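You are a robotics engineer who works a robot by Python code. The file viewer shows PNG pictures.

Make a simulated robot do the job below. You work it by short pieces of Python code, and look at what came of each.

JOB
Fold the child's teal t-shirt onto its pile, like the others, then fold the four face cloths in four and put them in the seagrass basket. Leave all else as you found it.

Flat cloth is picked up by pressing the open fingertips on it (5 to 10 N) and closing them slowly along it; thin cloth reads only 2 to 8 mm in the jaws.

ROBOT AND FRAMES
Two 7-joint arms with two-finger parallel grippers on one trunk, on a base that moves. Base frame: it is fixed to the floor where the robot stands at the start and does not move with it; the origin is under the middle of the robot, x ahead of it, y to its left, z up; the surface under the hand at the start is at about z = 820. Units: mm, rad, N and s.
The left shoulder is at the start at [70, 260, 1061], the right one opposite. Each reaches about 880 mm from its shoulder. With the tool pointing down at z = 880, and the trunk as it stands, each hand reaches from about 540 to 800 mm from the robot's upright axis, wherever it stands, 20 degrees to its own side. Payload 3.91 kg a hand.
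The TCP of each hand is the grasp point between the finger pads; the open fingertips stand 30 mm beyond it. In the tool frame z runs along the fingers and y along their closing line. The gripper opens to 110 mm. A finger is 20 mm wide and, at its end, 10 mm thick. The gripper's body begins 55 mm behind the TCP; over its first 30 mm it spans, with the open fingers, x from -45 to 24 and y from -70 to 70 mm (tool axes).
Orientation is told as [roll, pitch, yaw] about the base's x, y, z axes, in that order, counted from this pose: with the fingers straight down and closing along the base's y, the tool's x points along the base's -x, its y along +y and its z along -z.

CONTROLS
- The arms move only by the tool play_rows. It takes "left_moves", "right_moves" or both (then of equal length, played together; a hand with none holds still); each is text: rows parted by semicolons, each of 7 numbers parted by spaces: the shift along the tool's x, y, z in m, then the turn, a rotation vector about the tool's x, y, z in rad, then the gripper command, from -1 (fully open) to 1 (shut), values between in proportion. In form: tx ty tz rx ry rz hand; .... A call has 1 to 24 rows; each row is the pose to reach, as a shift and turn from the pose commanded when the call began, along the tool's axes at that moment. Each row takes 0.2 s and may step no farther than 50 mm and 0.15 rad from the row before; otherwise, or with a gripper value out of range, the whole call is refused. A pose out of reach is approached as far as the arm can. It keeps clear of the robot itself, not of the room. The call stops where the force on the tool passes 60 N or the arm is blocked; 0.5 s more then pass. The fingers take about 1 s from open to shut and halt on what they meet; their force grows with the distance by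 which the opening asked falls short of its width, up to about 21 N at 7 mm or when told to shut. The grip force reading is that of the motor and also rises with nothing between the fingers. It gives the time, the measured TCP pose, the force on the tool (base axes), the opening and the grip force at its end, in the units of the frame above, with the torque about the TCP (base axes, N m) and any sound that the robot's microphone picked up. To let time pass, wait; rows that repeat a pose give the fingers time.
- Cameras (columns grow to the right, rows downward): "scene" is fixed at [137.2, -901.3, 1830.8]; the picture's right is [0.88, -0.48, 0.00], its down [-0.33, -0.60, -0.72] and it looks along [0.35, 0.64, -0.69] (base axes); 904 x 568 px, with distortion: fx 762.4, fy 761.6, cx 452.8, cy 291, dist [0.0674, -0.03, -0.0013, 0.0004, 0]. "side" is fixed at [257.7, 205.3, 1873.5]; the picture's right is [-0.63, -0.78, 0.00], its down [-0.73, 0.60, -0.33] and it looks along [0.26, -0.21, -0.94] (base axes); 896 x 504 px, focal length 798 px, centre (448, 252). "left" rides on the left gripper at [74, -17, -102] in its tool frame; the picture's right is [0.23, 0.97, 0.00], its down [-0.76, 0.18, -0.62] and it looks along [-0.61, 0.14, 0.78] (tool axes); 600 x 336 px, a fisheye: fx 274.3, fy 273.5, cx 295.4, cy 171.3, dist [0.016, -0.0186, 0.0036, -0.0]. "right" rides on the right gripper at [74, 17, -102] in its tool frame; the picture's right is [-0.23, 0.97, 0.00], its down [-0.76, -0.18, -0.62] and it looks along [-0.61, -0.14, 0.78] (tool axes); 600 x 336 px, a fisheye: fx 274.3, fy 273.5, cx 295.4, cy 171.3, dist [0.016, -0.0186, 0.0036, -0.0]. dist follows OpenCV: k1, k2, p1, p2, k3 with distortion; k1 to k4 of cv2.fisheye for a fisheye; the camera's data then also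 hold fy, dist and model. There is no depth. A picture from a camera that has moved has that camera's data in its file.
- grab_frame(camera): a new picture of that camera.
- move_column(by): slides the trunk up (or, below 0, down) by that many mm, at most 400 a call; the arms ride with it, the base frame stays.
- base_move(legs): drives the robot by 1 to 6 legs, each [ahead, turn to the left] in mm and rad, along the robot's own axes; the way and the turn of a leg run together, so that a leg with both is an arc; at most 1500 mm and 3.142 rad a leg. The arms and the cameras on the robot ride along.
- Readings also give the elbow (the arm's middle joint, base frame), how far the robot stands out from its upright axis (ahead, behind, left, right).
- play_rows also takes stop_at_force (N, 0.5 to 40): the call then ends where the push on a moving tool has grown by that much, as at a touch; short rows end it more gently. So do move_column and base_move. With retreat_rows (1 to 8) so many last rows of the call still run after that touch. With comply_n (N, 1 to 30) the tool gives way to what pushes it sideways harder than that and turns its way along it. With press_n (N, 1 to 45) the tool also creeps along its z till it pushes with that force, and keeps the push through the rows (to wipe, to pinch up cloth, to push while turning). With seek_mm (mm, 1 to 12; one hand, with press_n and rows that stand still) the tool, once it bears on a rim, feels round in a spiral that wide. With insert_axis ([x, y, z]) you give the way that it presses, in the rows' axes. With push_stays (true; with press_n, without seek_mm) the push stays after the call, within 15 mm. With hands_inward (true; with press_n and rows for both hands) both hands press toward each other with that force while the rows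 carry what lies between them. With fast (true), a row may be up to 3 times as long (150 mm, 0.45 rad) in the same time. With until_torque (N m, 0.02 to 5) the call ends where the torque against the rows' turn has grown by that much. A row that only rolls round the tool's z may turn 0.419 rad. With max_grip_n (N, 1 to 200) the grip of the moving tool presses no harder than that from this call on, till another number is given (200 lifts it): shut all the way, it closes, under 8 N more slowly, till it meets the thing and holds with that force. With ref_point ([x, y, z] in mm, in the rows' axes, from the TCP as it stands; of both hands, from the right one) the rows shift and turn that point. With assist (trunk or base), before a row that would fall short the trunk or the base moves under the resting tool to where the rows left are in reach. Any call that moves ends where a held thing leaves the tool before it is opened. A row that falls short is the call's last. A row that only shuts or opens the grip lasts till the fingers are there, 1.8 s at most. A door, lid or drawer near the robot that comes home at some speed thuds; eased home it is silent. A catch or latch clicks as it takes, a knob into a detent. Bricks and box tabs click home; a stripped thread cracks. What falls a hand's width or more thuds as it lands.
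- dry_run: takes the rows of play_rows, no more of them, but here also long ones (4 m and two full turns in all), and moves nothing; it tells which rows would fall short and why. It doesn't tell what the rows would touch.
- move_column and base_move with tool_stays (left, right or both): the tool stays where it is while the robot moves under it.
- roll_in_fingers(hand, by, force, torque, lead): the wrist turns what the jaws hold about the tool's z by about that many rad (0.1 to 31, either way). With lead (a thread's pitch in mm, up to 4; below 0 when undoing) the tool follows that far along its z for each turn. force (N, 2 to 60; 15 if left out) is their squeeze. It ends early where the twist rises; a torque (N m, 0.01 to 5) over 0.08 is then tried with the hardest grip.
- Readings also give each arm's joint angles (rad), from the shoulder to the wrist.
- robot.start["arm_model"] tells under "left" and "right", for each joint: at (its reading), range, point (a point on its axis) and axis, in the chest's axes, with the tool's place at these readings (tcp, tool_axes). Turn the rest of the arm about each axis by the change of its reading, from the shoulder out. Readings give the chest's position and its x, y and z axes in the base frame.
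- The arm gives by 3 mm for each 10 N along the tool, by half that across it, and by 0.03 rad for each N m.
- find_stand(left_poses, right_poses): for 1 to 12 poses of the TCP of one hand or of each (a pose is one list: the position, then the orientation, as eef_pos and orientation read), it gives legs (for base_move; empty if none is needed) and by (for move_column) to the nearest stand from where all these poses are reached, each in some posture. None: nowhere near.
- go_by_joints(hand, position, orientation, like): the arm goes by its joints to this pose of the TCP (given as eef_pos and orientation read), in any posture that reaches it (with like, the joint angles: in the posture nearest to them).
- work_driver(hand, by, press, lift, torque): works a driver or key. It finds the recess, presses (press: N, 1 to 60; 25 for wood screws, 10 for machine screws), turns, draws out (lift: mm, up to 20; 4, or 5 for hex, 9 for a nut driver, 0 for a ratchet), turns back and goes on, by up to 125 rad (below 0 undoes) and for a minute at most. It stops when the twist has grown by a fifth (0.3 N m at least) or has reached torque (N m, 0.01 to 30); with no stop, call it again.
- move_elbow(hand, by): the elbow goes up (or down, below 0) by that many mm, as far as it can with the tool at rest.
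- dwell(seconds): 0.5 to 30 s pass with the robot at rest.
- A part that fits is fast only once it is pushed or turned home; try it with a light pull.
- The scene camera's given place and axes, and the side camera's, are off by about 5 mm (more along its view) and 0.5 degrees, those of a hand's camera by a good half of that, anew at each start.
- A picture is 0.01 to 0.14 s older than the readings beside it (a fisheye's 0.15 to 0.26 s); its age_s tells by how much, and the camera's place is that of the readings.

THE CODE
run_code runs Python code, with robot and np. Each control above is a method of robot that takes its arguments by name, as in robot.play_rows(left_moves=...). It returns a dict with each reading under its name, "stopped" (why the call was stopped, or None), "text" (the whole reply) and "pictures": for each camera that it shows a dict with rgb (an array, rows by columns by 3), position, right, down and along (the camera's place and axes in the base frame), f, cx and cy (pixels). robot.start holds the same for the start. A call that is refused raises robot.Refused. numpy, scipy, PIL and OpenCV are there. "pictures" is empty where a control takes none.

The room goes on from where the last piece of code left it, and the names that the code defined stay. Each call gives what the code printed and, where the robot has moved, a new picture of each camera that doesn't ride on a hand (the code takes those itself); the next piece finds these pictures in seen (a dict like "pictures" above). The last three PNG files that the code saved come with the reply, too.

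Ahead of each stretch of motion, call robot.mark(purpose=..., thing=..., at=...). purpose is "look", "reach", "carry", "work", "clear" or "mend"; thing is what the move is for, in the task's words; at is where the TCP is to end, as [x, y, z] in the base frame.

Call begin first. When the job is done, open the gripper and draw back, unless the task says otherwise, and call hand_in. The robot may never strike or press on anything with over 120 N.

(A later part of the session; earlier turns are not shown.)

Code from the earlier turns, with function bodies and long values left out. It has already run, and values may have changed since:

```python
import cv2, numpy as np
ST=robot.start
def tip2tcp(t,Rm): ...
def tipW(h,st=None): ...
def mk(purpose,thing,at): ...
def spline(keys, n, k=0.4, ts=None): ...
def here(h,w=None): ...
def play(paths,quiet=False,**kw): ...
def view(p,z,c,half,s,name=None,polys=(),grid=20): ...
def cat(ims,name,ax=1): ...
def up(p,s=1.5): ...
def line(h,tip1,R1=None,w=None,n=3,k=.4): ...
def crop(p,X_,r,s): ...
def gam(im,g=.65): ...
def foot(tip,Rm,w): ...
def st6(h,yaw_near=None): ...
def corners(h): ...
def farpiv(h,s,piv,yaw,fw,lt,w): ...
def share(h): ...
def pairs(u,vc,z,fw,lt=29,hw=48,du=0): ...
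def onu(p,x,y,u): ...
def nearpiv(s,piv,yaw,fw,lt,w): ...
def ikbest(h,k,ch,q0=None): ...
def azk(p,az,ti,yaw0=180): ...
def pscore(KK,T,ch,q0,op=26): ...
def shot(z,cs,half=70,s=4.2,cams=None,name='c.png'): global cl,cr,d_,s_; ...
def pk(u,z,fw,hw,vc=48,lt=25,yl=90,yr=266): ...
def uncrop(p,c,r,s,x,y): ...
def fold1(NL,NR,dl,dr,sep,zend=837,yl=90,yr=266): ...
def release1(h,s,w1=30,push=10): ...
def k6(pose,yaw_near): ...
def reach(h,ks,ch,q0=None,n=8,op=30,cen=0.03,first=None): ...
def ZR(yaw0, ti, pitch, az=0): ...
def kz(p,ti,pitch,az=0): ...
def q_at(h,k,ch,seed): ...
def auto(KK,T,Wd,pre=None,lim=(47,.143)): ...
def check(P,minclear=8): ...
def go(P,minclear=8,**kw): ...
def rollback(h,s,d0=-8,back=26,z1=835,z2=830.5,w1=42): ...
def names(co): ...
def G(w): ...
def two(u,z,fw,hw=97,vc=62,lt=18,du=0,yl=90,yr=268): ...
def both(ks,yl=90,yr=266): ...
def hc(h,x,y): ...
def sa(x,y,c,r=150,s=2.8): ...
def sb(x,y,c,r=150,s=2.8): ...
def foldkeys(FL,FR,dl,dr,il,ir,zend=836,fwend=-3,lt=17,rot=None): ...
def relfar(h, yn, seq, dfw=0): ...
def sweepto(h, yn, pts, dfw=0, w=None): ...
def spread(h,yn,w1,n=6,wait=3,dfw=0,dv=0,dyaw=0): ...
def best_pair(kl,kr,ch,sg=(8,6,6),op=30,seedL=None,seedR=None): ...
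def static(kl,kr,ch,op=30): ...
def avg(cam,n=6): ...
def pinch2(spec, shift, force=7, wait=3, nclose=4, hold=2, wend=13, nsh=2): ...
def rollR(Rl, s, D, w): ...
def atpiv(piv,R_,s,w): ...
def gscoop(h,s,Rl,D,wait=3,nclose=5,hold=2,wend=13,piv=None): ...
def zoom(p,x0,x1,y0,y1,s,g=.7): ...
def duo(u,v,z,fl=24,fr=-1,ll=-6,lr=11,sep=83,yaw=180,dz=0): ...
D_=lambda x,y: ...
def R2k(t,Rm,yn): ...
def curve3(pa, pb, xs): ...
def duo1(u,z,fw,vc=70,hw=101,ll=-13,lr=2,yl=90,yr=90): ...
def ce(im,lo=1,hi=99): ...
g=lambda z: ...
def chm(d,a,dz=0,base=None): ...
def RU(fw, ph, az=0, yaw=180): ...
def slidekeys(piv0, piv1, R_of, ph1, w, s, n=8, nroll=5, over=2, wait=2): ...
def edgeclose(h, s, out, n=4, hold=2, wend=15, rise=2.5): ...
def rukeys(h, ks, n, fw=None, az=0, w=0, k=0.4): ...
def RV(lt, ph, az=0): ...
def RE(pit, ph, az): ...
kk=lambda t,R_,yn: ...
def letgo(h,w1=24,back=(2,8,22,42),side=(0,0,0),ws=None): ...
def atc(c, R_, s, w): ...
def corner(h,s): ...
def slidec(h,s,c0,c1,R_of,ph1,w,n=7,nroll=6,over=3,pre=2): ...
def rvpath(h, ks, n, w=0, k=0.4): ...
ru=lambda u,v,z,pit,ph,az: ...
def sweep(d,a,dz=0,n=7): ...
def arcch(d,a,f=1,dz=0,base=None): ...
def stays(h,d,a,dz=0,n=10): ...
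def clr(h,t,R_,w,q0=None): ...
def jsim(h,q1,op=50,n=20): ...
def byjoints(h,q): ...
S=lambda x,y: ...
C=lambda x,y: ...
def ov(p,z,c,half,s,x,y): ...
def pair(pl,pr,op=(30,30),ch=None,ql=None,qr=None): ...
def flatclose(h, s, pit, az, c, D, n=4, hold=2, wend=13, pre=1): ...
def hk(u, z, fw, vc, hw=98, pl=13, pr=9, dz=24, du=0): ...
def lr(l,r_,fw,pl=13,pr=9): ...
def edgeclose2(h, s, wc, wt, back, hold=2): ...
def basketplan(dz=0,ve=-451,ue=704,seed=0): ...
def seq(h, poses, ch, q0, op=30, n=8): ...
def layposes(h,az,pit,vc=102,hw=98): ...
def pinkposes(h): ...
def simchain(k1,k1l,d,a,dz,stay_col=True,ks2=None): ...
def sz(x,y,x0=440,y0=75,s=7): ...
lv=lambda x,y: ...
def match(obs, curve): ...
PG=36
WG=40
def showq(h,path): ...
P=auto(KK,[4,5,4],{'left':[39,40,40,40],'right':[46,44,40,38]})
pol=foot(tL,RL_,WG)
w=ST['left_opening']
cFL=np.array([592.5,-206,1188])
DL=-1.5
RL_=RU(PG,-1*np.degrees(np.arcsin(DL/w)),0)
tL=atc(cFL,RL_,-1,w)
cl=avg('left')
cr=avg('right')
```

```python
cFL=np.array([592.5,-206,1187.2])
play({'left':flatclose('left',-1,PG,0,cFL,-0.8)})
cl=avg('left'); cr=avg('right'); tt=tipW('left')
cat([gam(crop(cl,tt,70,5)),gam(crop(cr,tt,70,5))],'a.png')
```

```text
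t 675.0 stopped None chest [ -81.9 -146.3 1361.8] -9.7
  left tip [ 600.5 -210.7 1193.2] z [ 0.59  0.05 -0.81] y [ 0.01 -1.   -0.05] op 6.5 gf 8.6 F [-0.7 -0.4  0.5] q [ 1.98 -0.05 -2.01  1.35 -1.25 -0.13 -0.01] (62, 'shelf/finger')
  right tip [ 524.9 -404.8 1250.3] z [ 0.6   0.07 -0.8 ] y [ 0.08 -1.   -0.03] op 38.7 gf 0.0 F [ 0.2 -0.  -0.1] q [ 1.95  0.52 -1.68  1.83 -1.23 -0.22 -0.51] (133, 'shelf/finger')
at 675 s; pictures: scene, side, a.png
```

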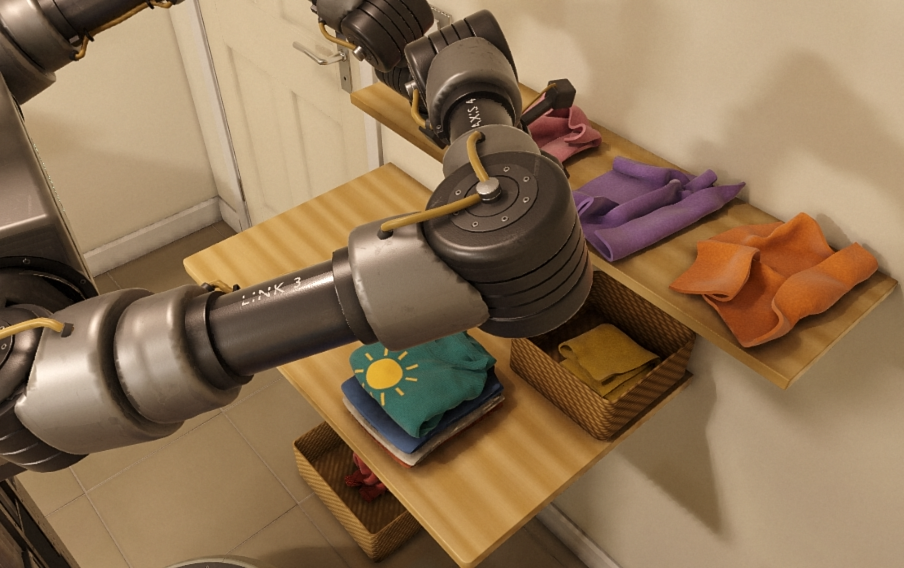

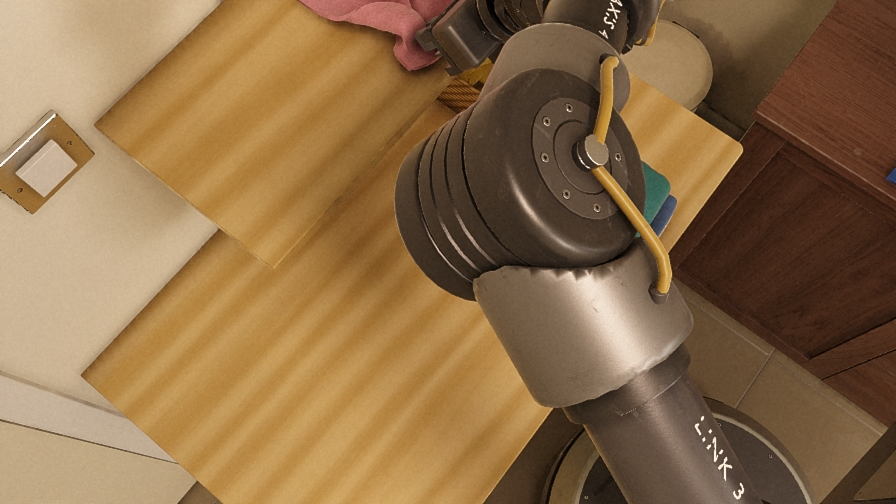

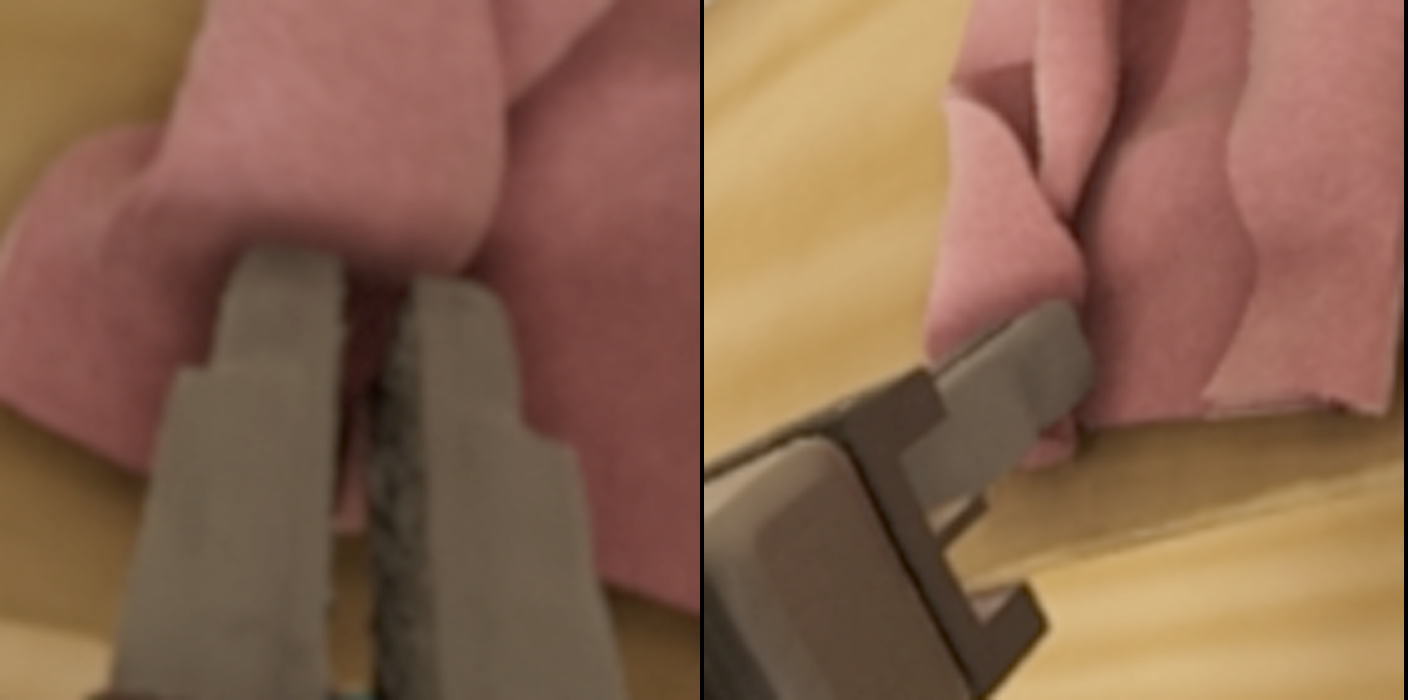

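```python
r=robot.grab_frame(camera='left'); print({k:r[k] for k in r if k not in('pictures','text')})
cl=avg('left'); cr=avg('right'); d_=avg('side'); tt=tipW('left')
cat([gam(crop(cl,tt,50,7),.55),gam(crop(cr,tt,50,7),.55)],'a.png'); cat([gam(crop(d_,tt,45,9))],'b.png')
```

```text
{'stopped': None, 'taken': ''}
at 675 s; pictures: a.png, b.png
```

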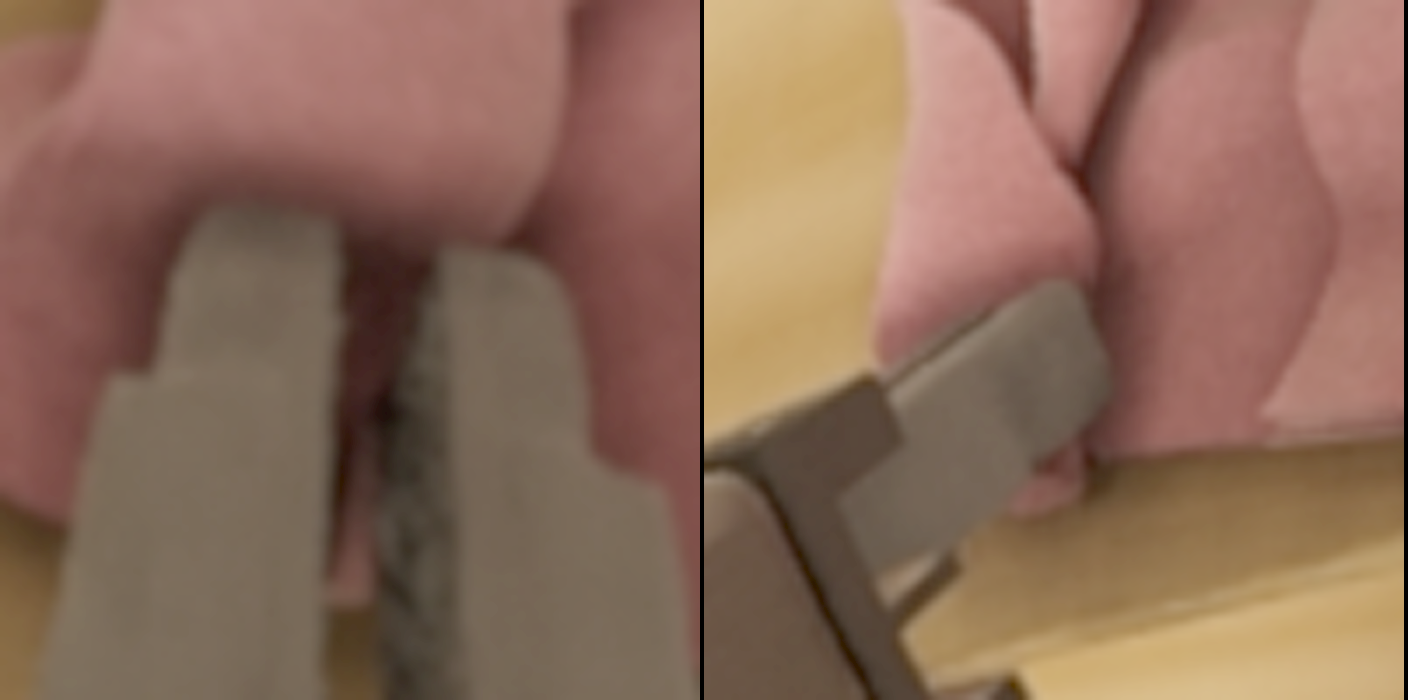

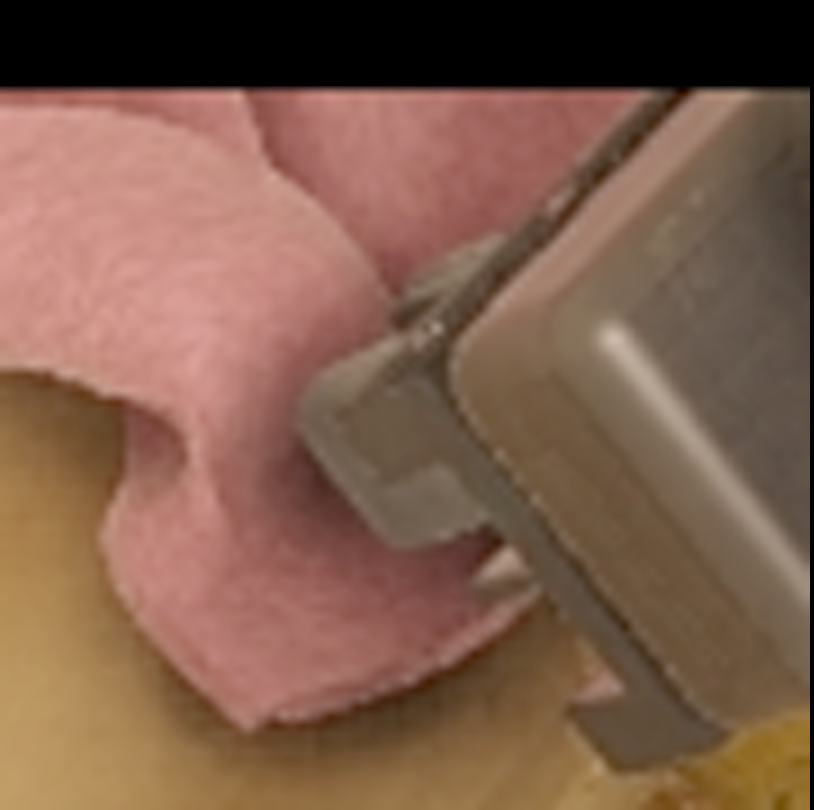

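```python
mk('carry','pink face cloth, front left corner',(585,-160,1280))
t,Rm,_=here('left')
p=[(t,Rm,0)]+spline([(t,Rm,0),(t+[-1,6,20],Rm,0)],3)
play({'left':p})
cl=avg('left'); cr=avg('right'); d_=avg('side'); tt=tipW('left')
cat([gam(crop(cl,tt,70,5),.55),gam(crop(cr,tt,70,5),.55)],'a.png'); cat([gam(crop(d_,tt,55,8))],'b.png')
```

```text
t 676.2 stopped None chest [ -81.9 -146.3 1361.8] -9.7
  left tip [ 599.4 -204.  1212.5] z [ 0.59  0.05 -0.81] y [ 0.01 -1.   -0.05] op 6.5 gf 8.6 F [-0.6  0.1 -0.3] q [ 2.01 -0.03 -2.    1.37 -1.27 -0.11 -0.02] (82, 'shelf/finger')
  right tip [ 524.9 -404.8 1250.3] z [ 0.6   0.07 -0.8 ] y [ 0.08 -1.   -0.03] op 38.7 gf 0.1 F [ 0.2 -0.   0. ] q [ 1.95  0.52 -1.68  1.83 -1.23 -0.22 -0.51] (133, 'shelf/finger')
at 676 s; pictures: scene, side, a.png, b.png
```

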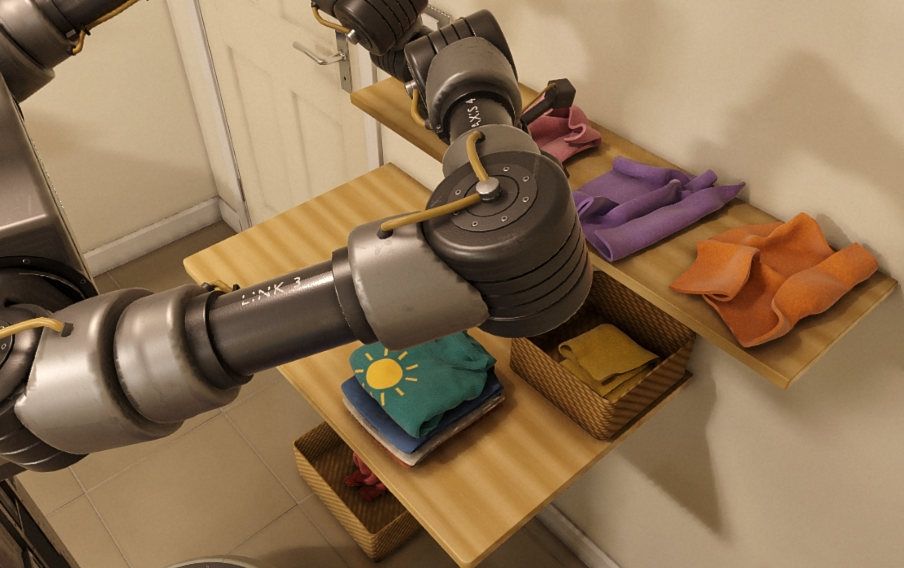

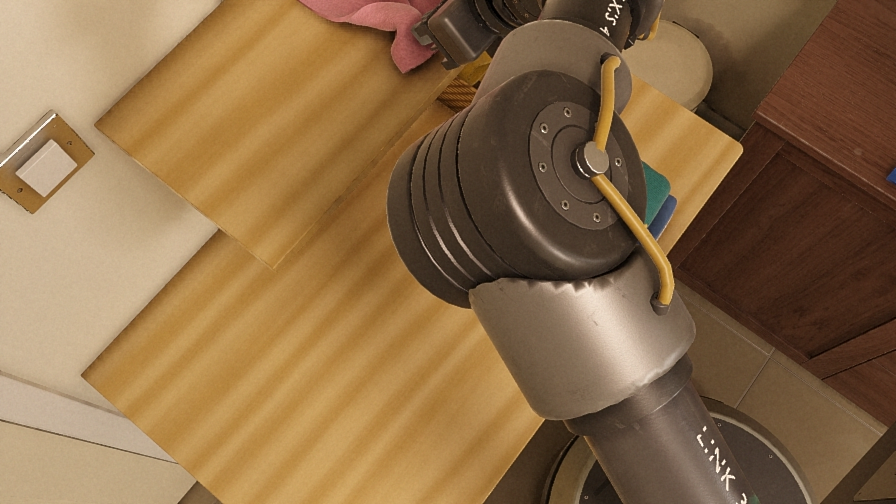

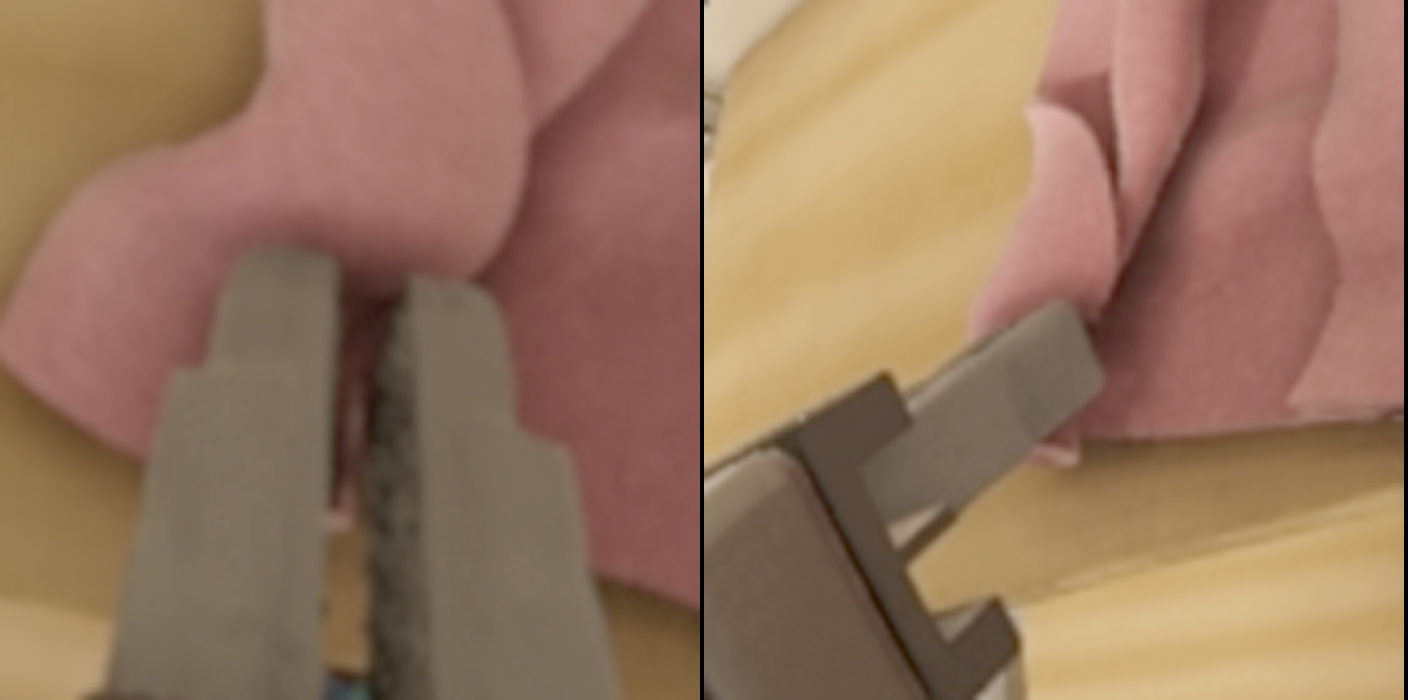

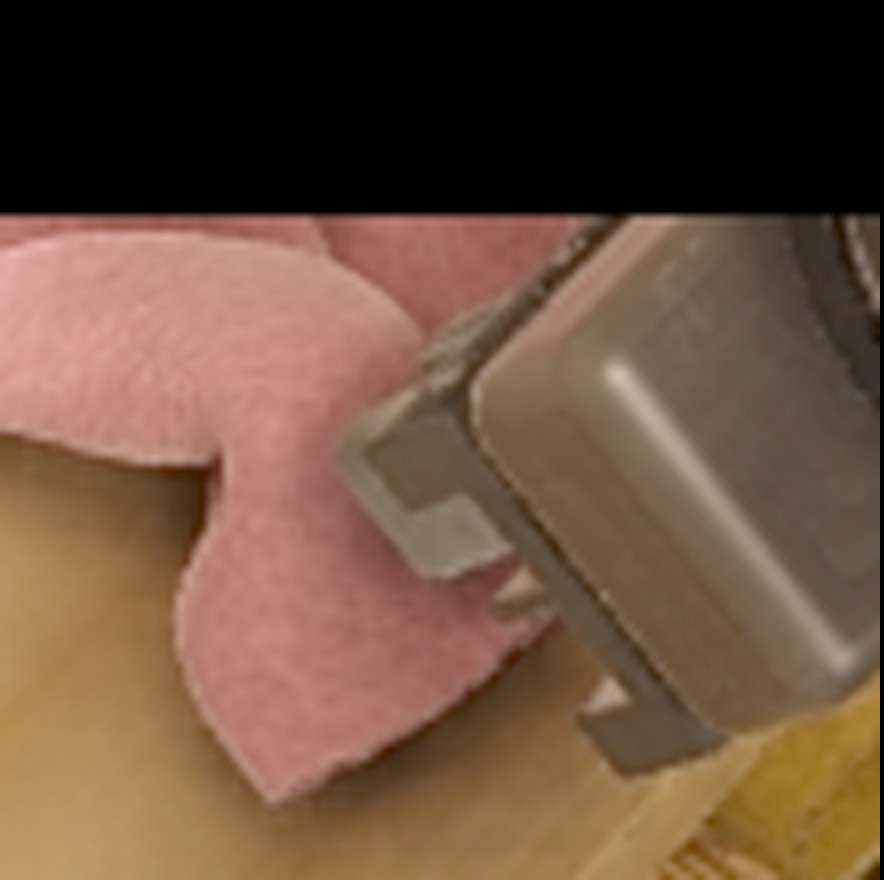

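```python
cFR=np.array([588,-291,1188.]); WG=38.7
RR_=RU(PG,np.degrees(np.arcsin(-1.5/WG)),0); tR=atc(cFR,RR_,1,WG)
pl=rvpath('left',[(594,-180,1232,30,-8,8),(586,-140,1243,22,-22,24)],10)
pr=spline([here('right'),(np.array([555,-345,1250.]),RU(36,3,2),WG),(tR+[-5,0,30],RR_,WG)],10)
P={'left':pl,'right':pr}
mk('reach','pink face cloth, front right corner',tip2tcp(tR,RR_))
go(P)
cl=avg('left'); cr=avg('right')
pol=foot(tR,RR_,WG)
cat([gam(view(cl,1196,(610,-235),80,4.4),.8),gam(view(cr,1196,(610,-270),70,5,polys=pol),.8)],'a.png')
cat([up(cl),up(cr)],'b.png')
```

```text
left 10 rows (np.float64(9.2), np.float64(0.074)) margin 0.21 clear 0 (86, 'shelf/finger') err 0.0 jump 0.06 endq [ 2.06  0.31 -1.89  1.63 -1.16 -0.04  0.42]
  right 10 rows (np.float64(18.4), np.float64(0.021)) margin 0.24 clear 9 (91, 'shelf/finger') err 0.0 jump 0.06 endq [ 1.95  0.04 -1.83  1.39 -1.19 -0.18 -0.39]
  mutual (10, 'body/body')
Traceback (most recent call last):
  File "code385", line 7, in <module>
    go(P)
    ~~^^^
  File "code196", line 26, in go
    assert check(P,minclear),'check failed'
           ~~~~~^^^^^^^^^^^^
AssertionError: check failed
at 676 s; pictures: none, as the robot has not moved
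```

```python
for k in [(586,-140,1243,22,-22,24),(586,-138,1240,22,-34,24),(586,-135,1240,15,-36,30),(586,-135,1240,25,-38,10),(586,-130,1238,10,-36,40)]:
    print(k); pair((k[:3],RU(*k[3:])),(tR,RR_),op=(10,40))
```

```text
(586, -140, 1243, 22, -22, 24)
   left m 0.33 e 0.0 (110, 'shelf/finger') [ 2.07  0.31 -1.92  1.63 -1.13 -0.03  0.43]
   right m 0.32 e 0.0 (61, 'shelf/finger') [ 1.9   0.03 -1.86  1.38 -1.15 -0.22 -0.4 ]
   mutual (27, 'body/w6')
(586, -138, 1240, 22, -34, 24)
   left m 0.46 e 0.0 (99, 'shelf/body') [ 2.01  0.46 -1.86  1.8  -1.01 -0.22  0.48]
   right m 0.32 e 0.0 (61, 'shelf/finger') [ 1.9   0.03 -1.86  1.38 -1.15 -0.22 -0.4 ]
   mutual (40, 'body/w6')
(586, -135, 1240, 15, -36, 30)
   left m 0.47 e 0.0 (99, 'shelf/body') [ 1.98  0.5  -1.83  1.77 -0.99 -0.16  0.5 ]
   right m 0.32 e 0.0 (61, 'shelf/finger') [ 1.9   0.03 -1.86  1.38 -1.15 -0.22 -0.4 ]
   mutual (50, 'body/w6')
(586, -135, 1240, 25, -38, 10)
   left m 0.63 e 0.0 (87, 'shelf/body') [ 1.95  0.59 -1.83  1.83 -0.84 -0.2   0.17]
   right m 0.32 e 0.0 (61, 'shelf/finger') [ 1.9   0.03 -1.86  1.38 -1.15 -0.22 -0.4 ]
   mutual (58, 'body/w6')
(586, -130, 1238, 10, -36, 40)
   left m 0.44 e 0.0 (100, 'shelf/finger') [ 1.98  0.49 -1.82  1.76 -1.03 -0.15  0.65]
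   right m 0.32 e 0.0 (61, 'shelf/finger') [ 1.9   0.03 -1.86  1.38 -1.15 -0.22 -0.4 ]
   mutual (56, 'body/w6')
at 676 s; pictures: none, as the robot has not moved
```

```python
pl=rvpath('left',[(594,-178,1230,30,-14,8),(586,-136,1240,18,-34,27)],10)
pr=spline([here('right'),(np.array([555,-355,1248.]),RU(36,3,2),WG),(tR+[-5,0,27],RR_,WG)],10,k=.7)
P={'left':pl,'right':pr}
go(P)
cl=avg('left'); cr=avg('right')
pol=foot(tR,RR_,WG)
cat([gam(view(cl,1196,(610,-235),80,4.4),.8),gam(view(cr,1196,(610,-270),70,5,polys=pol),.8)],'a.png')
cat([up(cl),up(cr)],'b.png')
```

```text
left 10 rows (np.float64(9.9), np.float64(0.096)) margin 0.22 clear 0 (86, 'shelf/finger') err 0.0 jump 0.07 endq [ 1.98  0.47 -1.82  1.77 -1.03 -0.17  0.47]
  right 10 rows (np.float64(20.8), np.float64(0.021)) margin 0.25 clear 9 (88, 'shelf/finger') err 0.0 jump 0.07 endq [ 1.94  0.04 -1.83  1.39 -1.19 -0.19 -0.39]
  mutual (29, 'body/body')
t 678.8 stopped None chest [ -81.7 -146.2 1361.9] -9.7
  left tip [ 586.2 -136.5 1240.6] z [ 0.51 -0.34 -0.79] y [ 0.37 -0.74  0.56] op 6.2 gf 8.3 F [ 0.3 -0.1  0.3] q [ 1.95  0.48 -1.75  1.76 -1.07 -0.18  0.45] (101, 'shelf/body')
  right tip [ 591.8 -272.1 1219.9] z [ 0.59 -0.03 -0.81] y [-0.01 -1.    0.04] op 38.7 gf 0.0 F [ 0.2 -0.2 -0.1] q [ 1.89  0.05 -1.73  1.36 -1.27 -0.24 -0.44] (89, 'shelf/finger')
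at 679 s; pictures: scene, side, a.png, b.png
```

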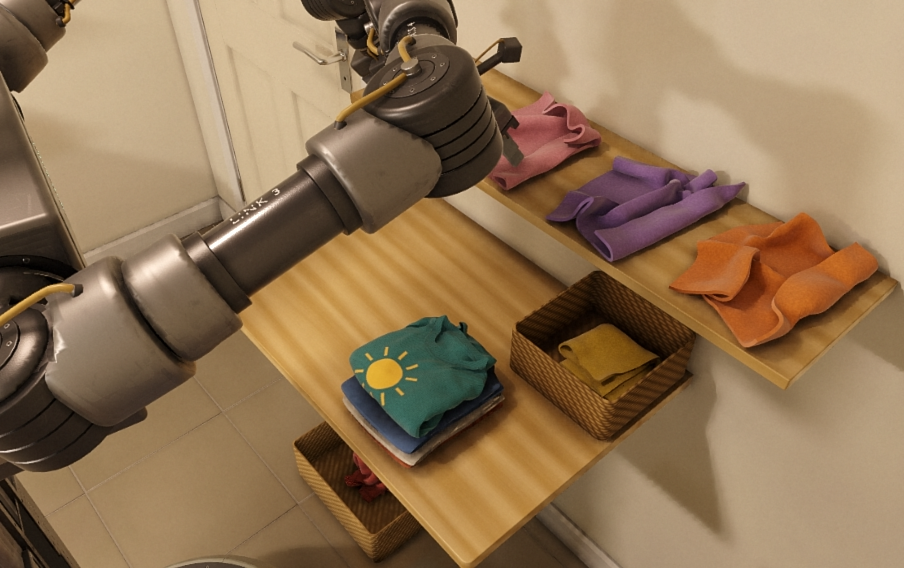

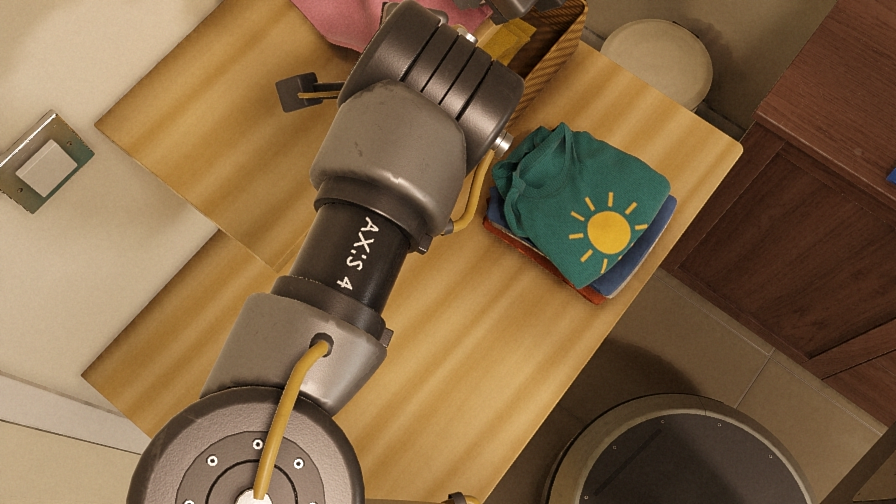

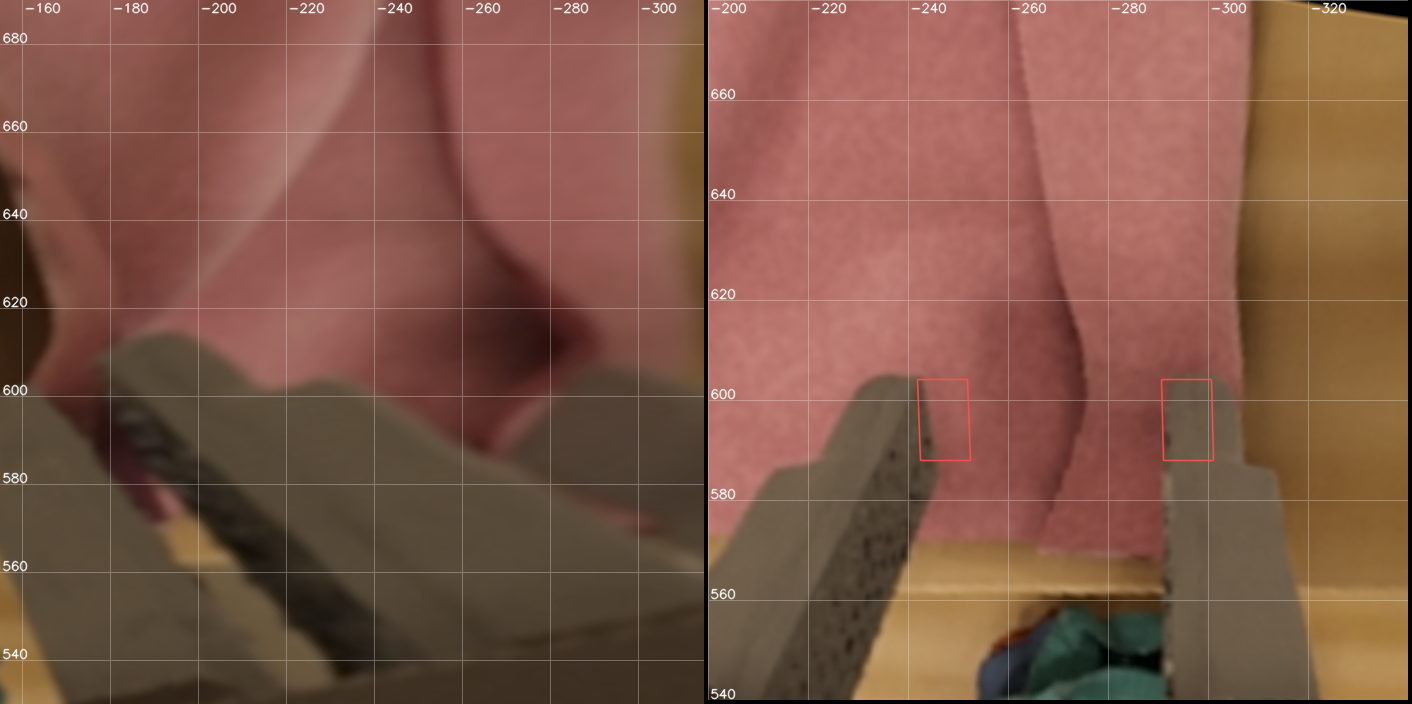

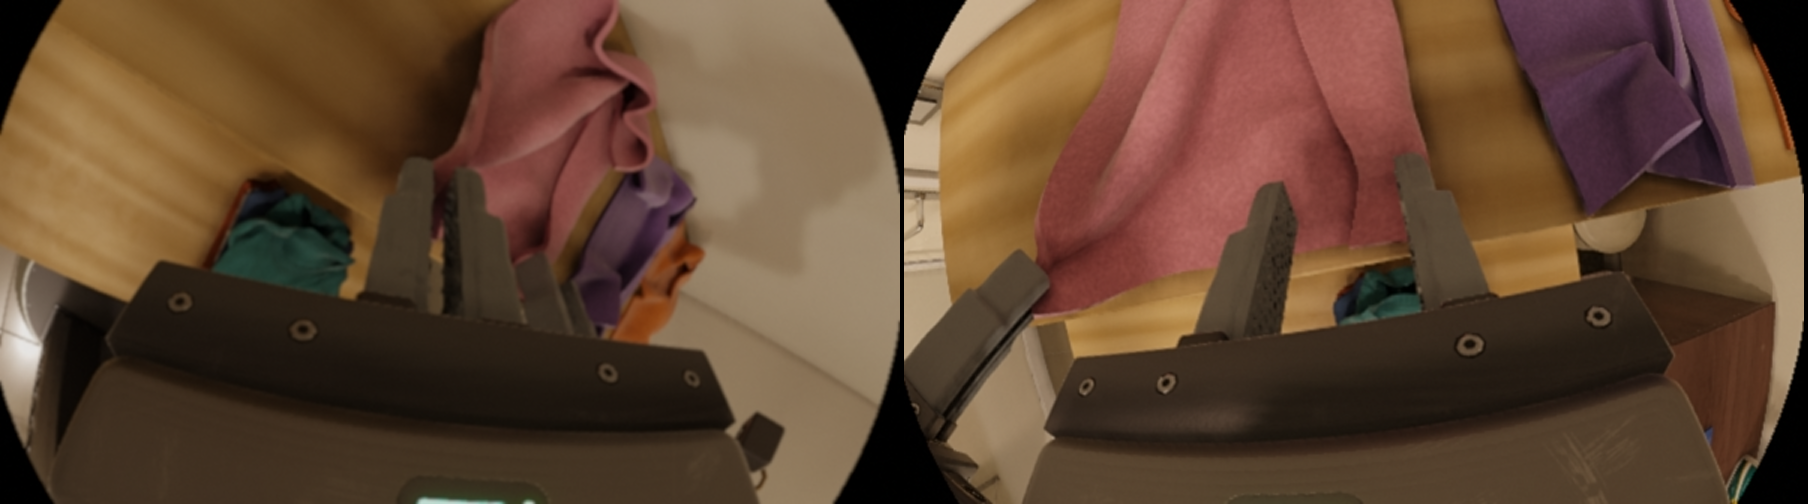

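```python
WG=33
cFR=np.array([585,-291,1187.8])
RR_=RU(PG,np.degrees(np.arcsin(-1.5/WG)),0); tR=atc(cFR,RR_,1,WG)
go({'right':line('right',tR,RR_,WG,n=4)})
cl=avg('left'); cr=avg('right')
print(corner('right',1),corner('right',-1))
cat([gam(crop(cl,tR,60,5.5)),gam(crop(cr,tR,70,5))],'a.png')
```

```text
right 4 rows (np.float64(7.8), np.float64(0.004)) margin 0.21 clear 3 (61, 'shelf/finger') err 0.0 jump 0.02 endq [ 1.87  0.05 -1.8   1.38 -1.21 -0.27 -0.42]
  mutual (38, 'body/body')
t 680.1 stopped None chest [ -81.6 -146.2 1361.9] -9.7
  left tip [ 586.6 -136.2 1240.2] z [ 0.51 -0.34 -0.79] y [ 0.37 -0.74  0.56] op 6.2 gf 7.9 F [ 0.7 -0.1  0. ] q [ 1.95  0.48 -1.75  1.76 -1.07 -0.18  0.45] (101, 'shelf/body')
  right tip [ 593.1 -274.2 1192.8] z [ 0.59 -0.04 -0.81] y [ 0.   -1.    0.05] op 32.8 gf 0.2 F [0.3 0.2 1.4] q [ 1.84  0.05 -1.76  1.38 -1.24 -0.29 -0.44] (62, 'shelf/finger')
[ 585.07 -290.9  1187.75] [ 584.96 -258.14 1186.18]
at 680 s; pictures: scene, side, a.png
```

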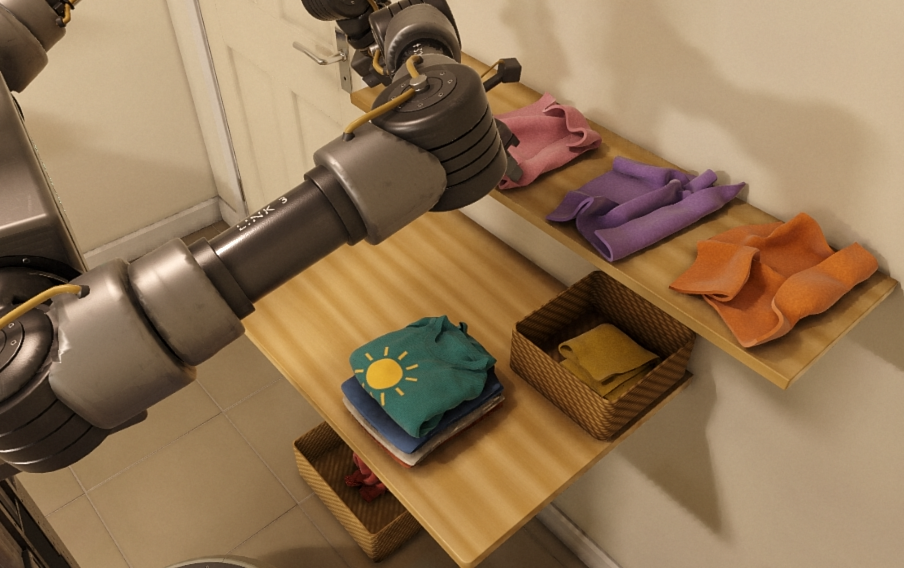

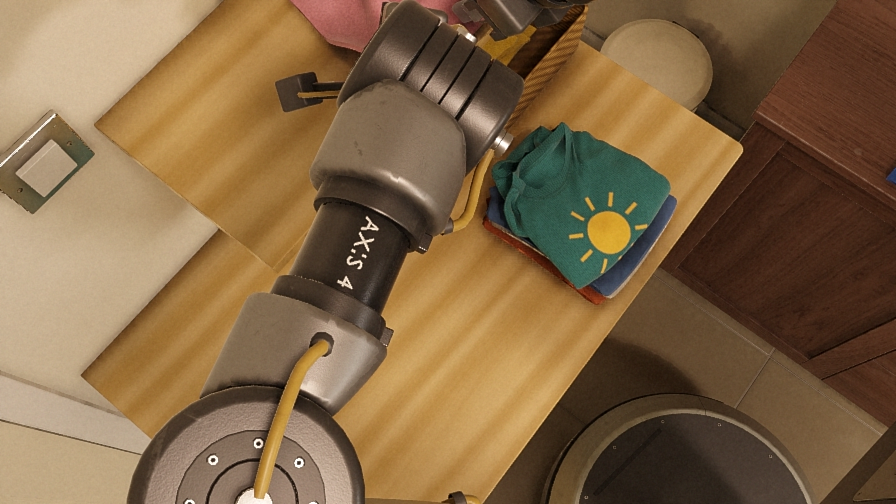

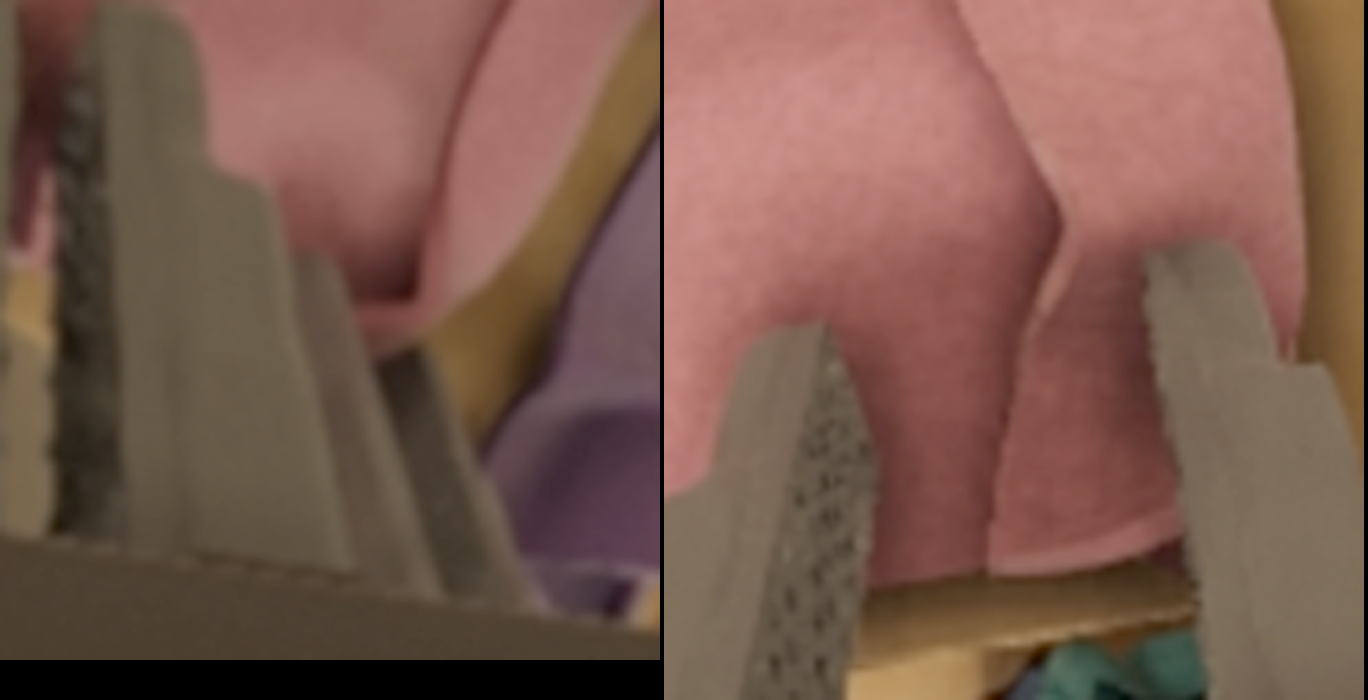

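```python
cFR=np.array([585,-291,1187.3])
play({'right':flatclose('right',1,PG,0,cFR,-0.8)})
cl=avg('left'); cr=avg('right'); tt=tipW('right'); s_=avg('scene')
cat([gam(crop(s_,tt,35,9)),gam(crop(cr,tt,60,6))],'a.png')
```

```text
t 681.9 stopped None chest [ -81.9 -146.2 1361.9] -9.7
  left tip [ 586.4 -136.2 1240.4] z [ 0.51 -0.34 -0.79] y [ 0.37 -0.74  0.56] op 6.2 gf 8.6 F [0.5 0.1 0. ] q [ 1.95  0.48 -1.75  1.76 -1.07 -0.18  0.45] (101, 'shelf/body')
  right tip [ 592.3 -287.  1193.7] z [ 0.59 -0.04 -0.8 ] y [ 0.   -1.    0.05] op 3.6 gf 4.3 F [0.3 0.3 1.6] q [ 1.84  0.09 -1.76  1.41 -1.23 -0.3  -0.45] (63, 'shelf/finger')
at 682 s; pictures: scene, side, a.png
```

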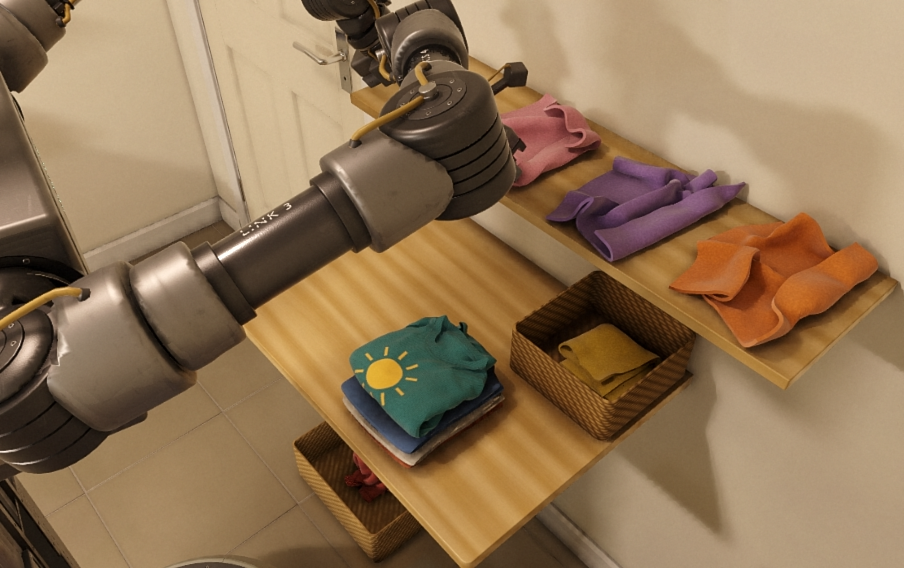

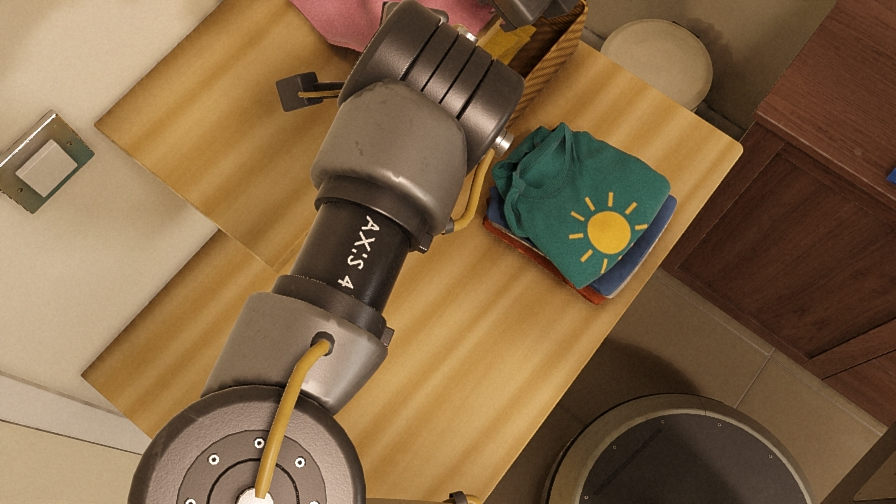

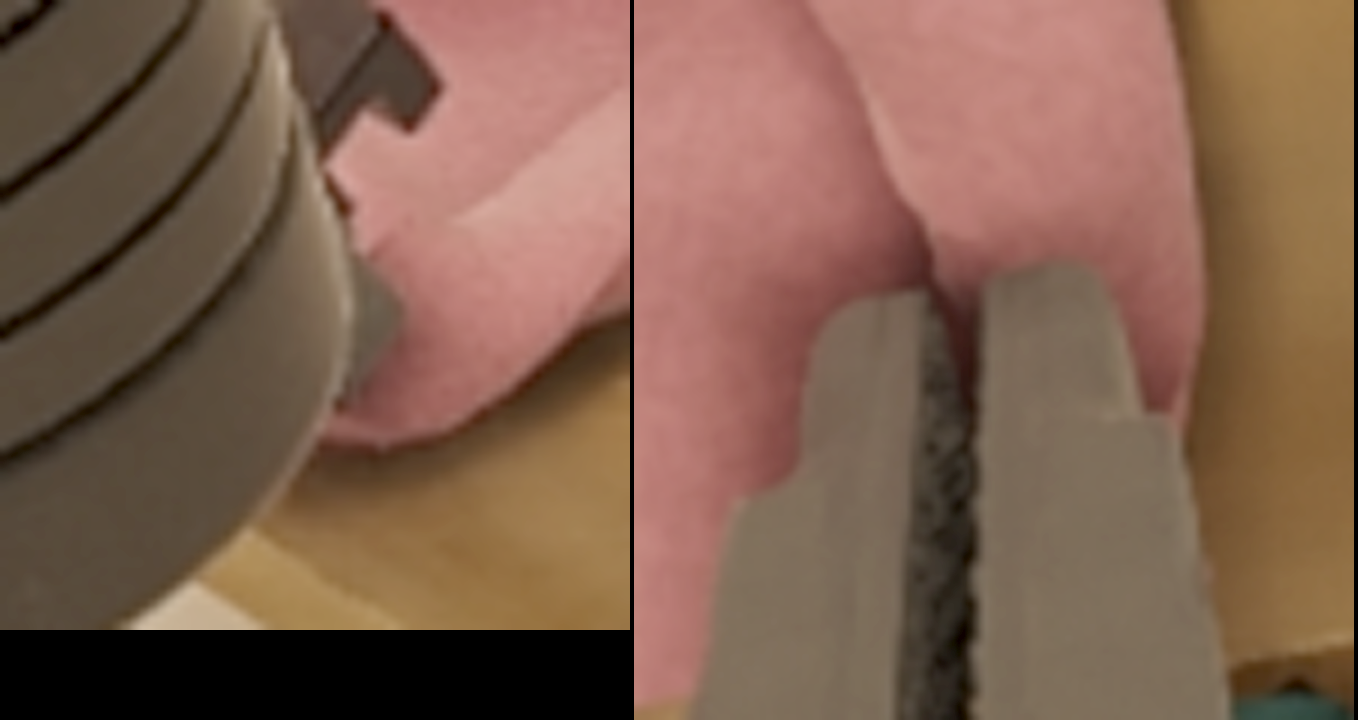

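```python
def ru(u,v,z,pit,ro,az): return list(R2k(np.array([u,v,z],float),RU(pit,ro,az),180+az))
KK={'left':[st6('left',205),ru(584,-132,1243,16,-33,30),ru(562,-116,1275,2,-28,52),ru(495,-100,1320,-20,-22,76),ru(405,-88,1365,-28,-16,88)],
    'right':[st6('right',180),ru(588,-295,1222,32,8,-6),ru(562,-312,1272,8,24,-44),ru(495,-302,1320,-20,22,-76),ru(405,-292,1365,-28,16,-88)]}
P=auto(KK,[3,5,5,5],[0]*5); check(P)
for i in range(0,len(P['left']),2): print(i,P['left'][i][0].round(),P['right'][i][0].round(),np.linalg.norm(P['left'][i][0]-P['right'][i][0]).round())
```

```text
left 19 rows (np.float64(21.9), np.float64(0.101)) margin 0.24 clear 0 (102, 'shelf/body') err 0.0 jump 0.1 endq [ 2.25  0.73 -1.54  2.13 -1.18  0.39  1.71]
  right 19 rows (np.float64(21.8), np.float64(0.134)) margin 0.13 clear 0 (73, 'shelf/finger') err 0.0 jump 0.13 endq [ 2.05  0.51 -1.37  1.82 -1.28  0.44  1.28]
  mutual (60, 'body/body')
0 [ 586. -135. 1241.] [ 591. -290. 1203.] 159.0
2 [ 584. -132. 1243.] [ 588. -295. 1222.] 164.0
4 [ 580. -128. 1250.] [ 582. -302. 1239.] 175.0
6 [ 572. -122. 1261.] [ 574. -309. 1255.] 187.0
8 [ 562. -116. 1275.] [ 562. -312. 1272.] 196.0
10 [ 542. -110. 1291.] [ 541. -309. 1291.] 200.0
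12 [ 511. -103. 1311.] [ 511. -304. 1310.] 201.0
14 [ 479.  -97. 1329.] [ 479. -300. 1329.] 203.0
16 [ 444.  -92. 1347.] [ 444. -296. 1347.] 204.0
18 [ 405.  -88. 1365.] [ 405. -292. 1365.] 204.0
at 682 s; pictures: none, as the robot has not moved
```

```python
mk('carry','pink face cloth',(345,102,1118))
PP=P
play({h:PP[h][:9] for h in PP})
cl=avg('left'); cr=avg('right'); cat([up(cl),up(cr)],'b.png')
```

```text
t 684.4 stopped None chest [ -81.2 -145.9 1361.8] -9.7
  left tip [ 562.1 -115.8 1274.5] z [ 0.39 -0.25 -0.88] y [ 0.69 -0.55  0.47] op 6.1 gf 7.7 F [ 0.4  0.  -0.4] q [ 2.05  0.45 -1.74  1.68 -1.24  0.07  0.79] (144, 'shelf/finger')
  right tip [ 563.  -311.2 1270.9] z [ 0.38  0.19 -0.91] y [-0.64 -0.66 -0.4 ] op 3.5 gf 3.1 F [ 0.3  0.1 -0.2] q [ 2.    0.22 -1.74  1.33 -1.2   0.22  0.26] (143, 'shelf/finger')
at 684 s; pictures: scene, side, b.png
```

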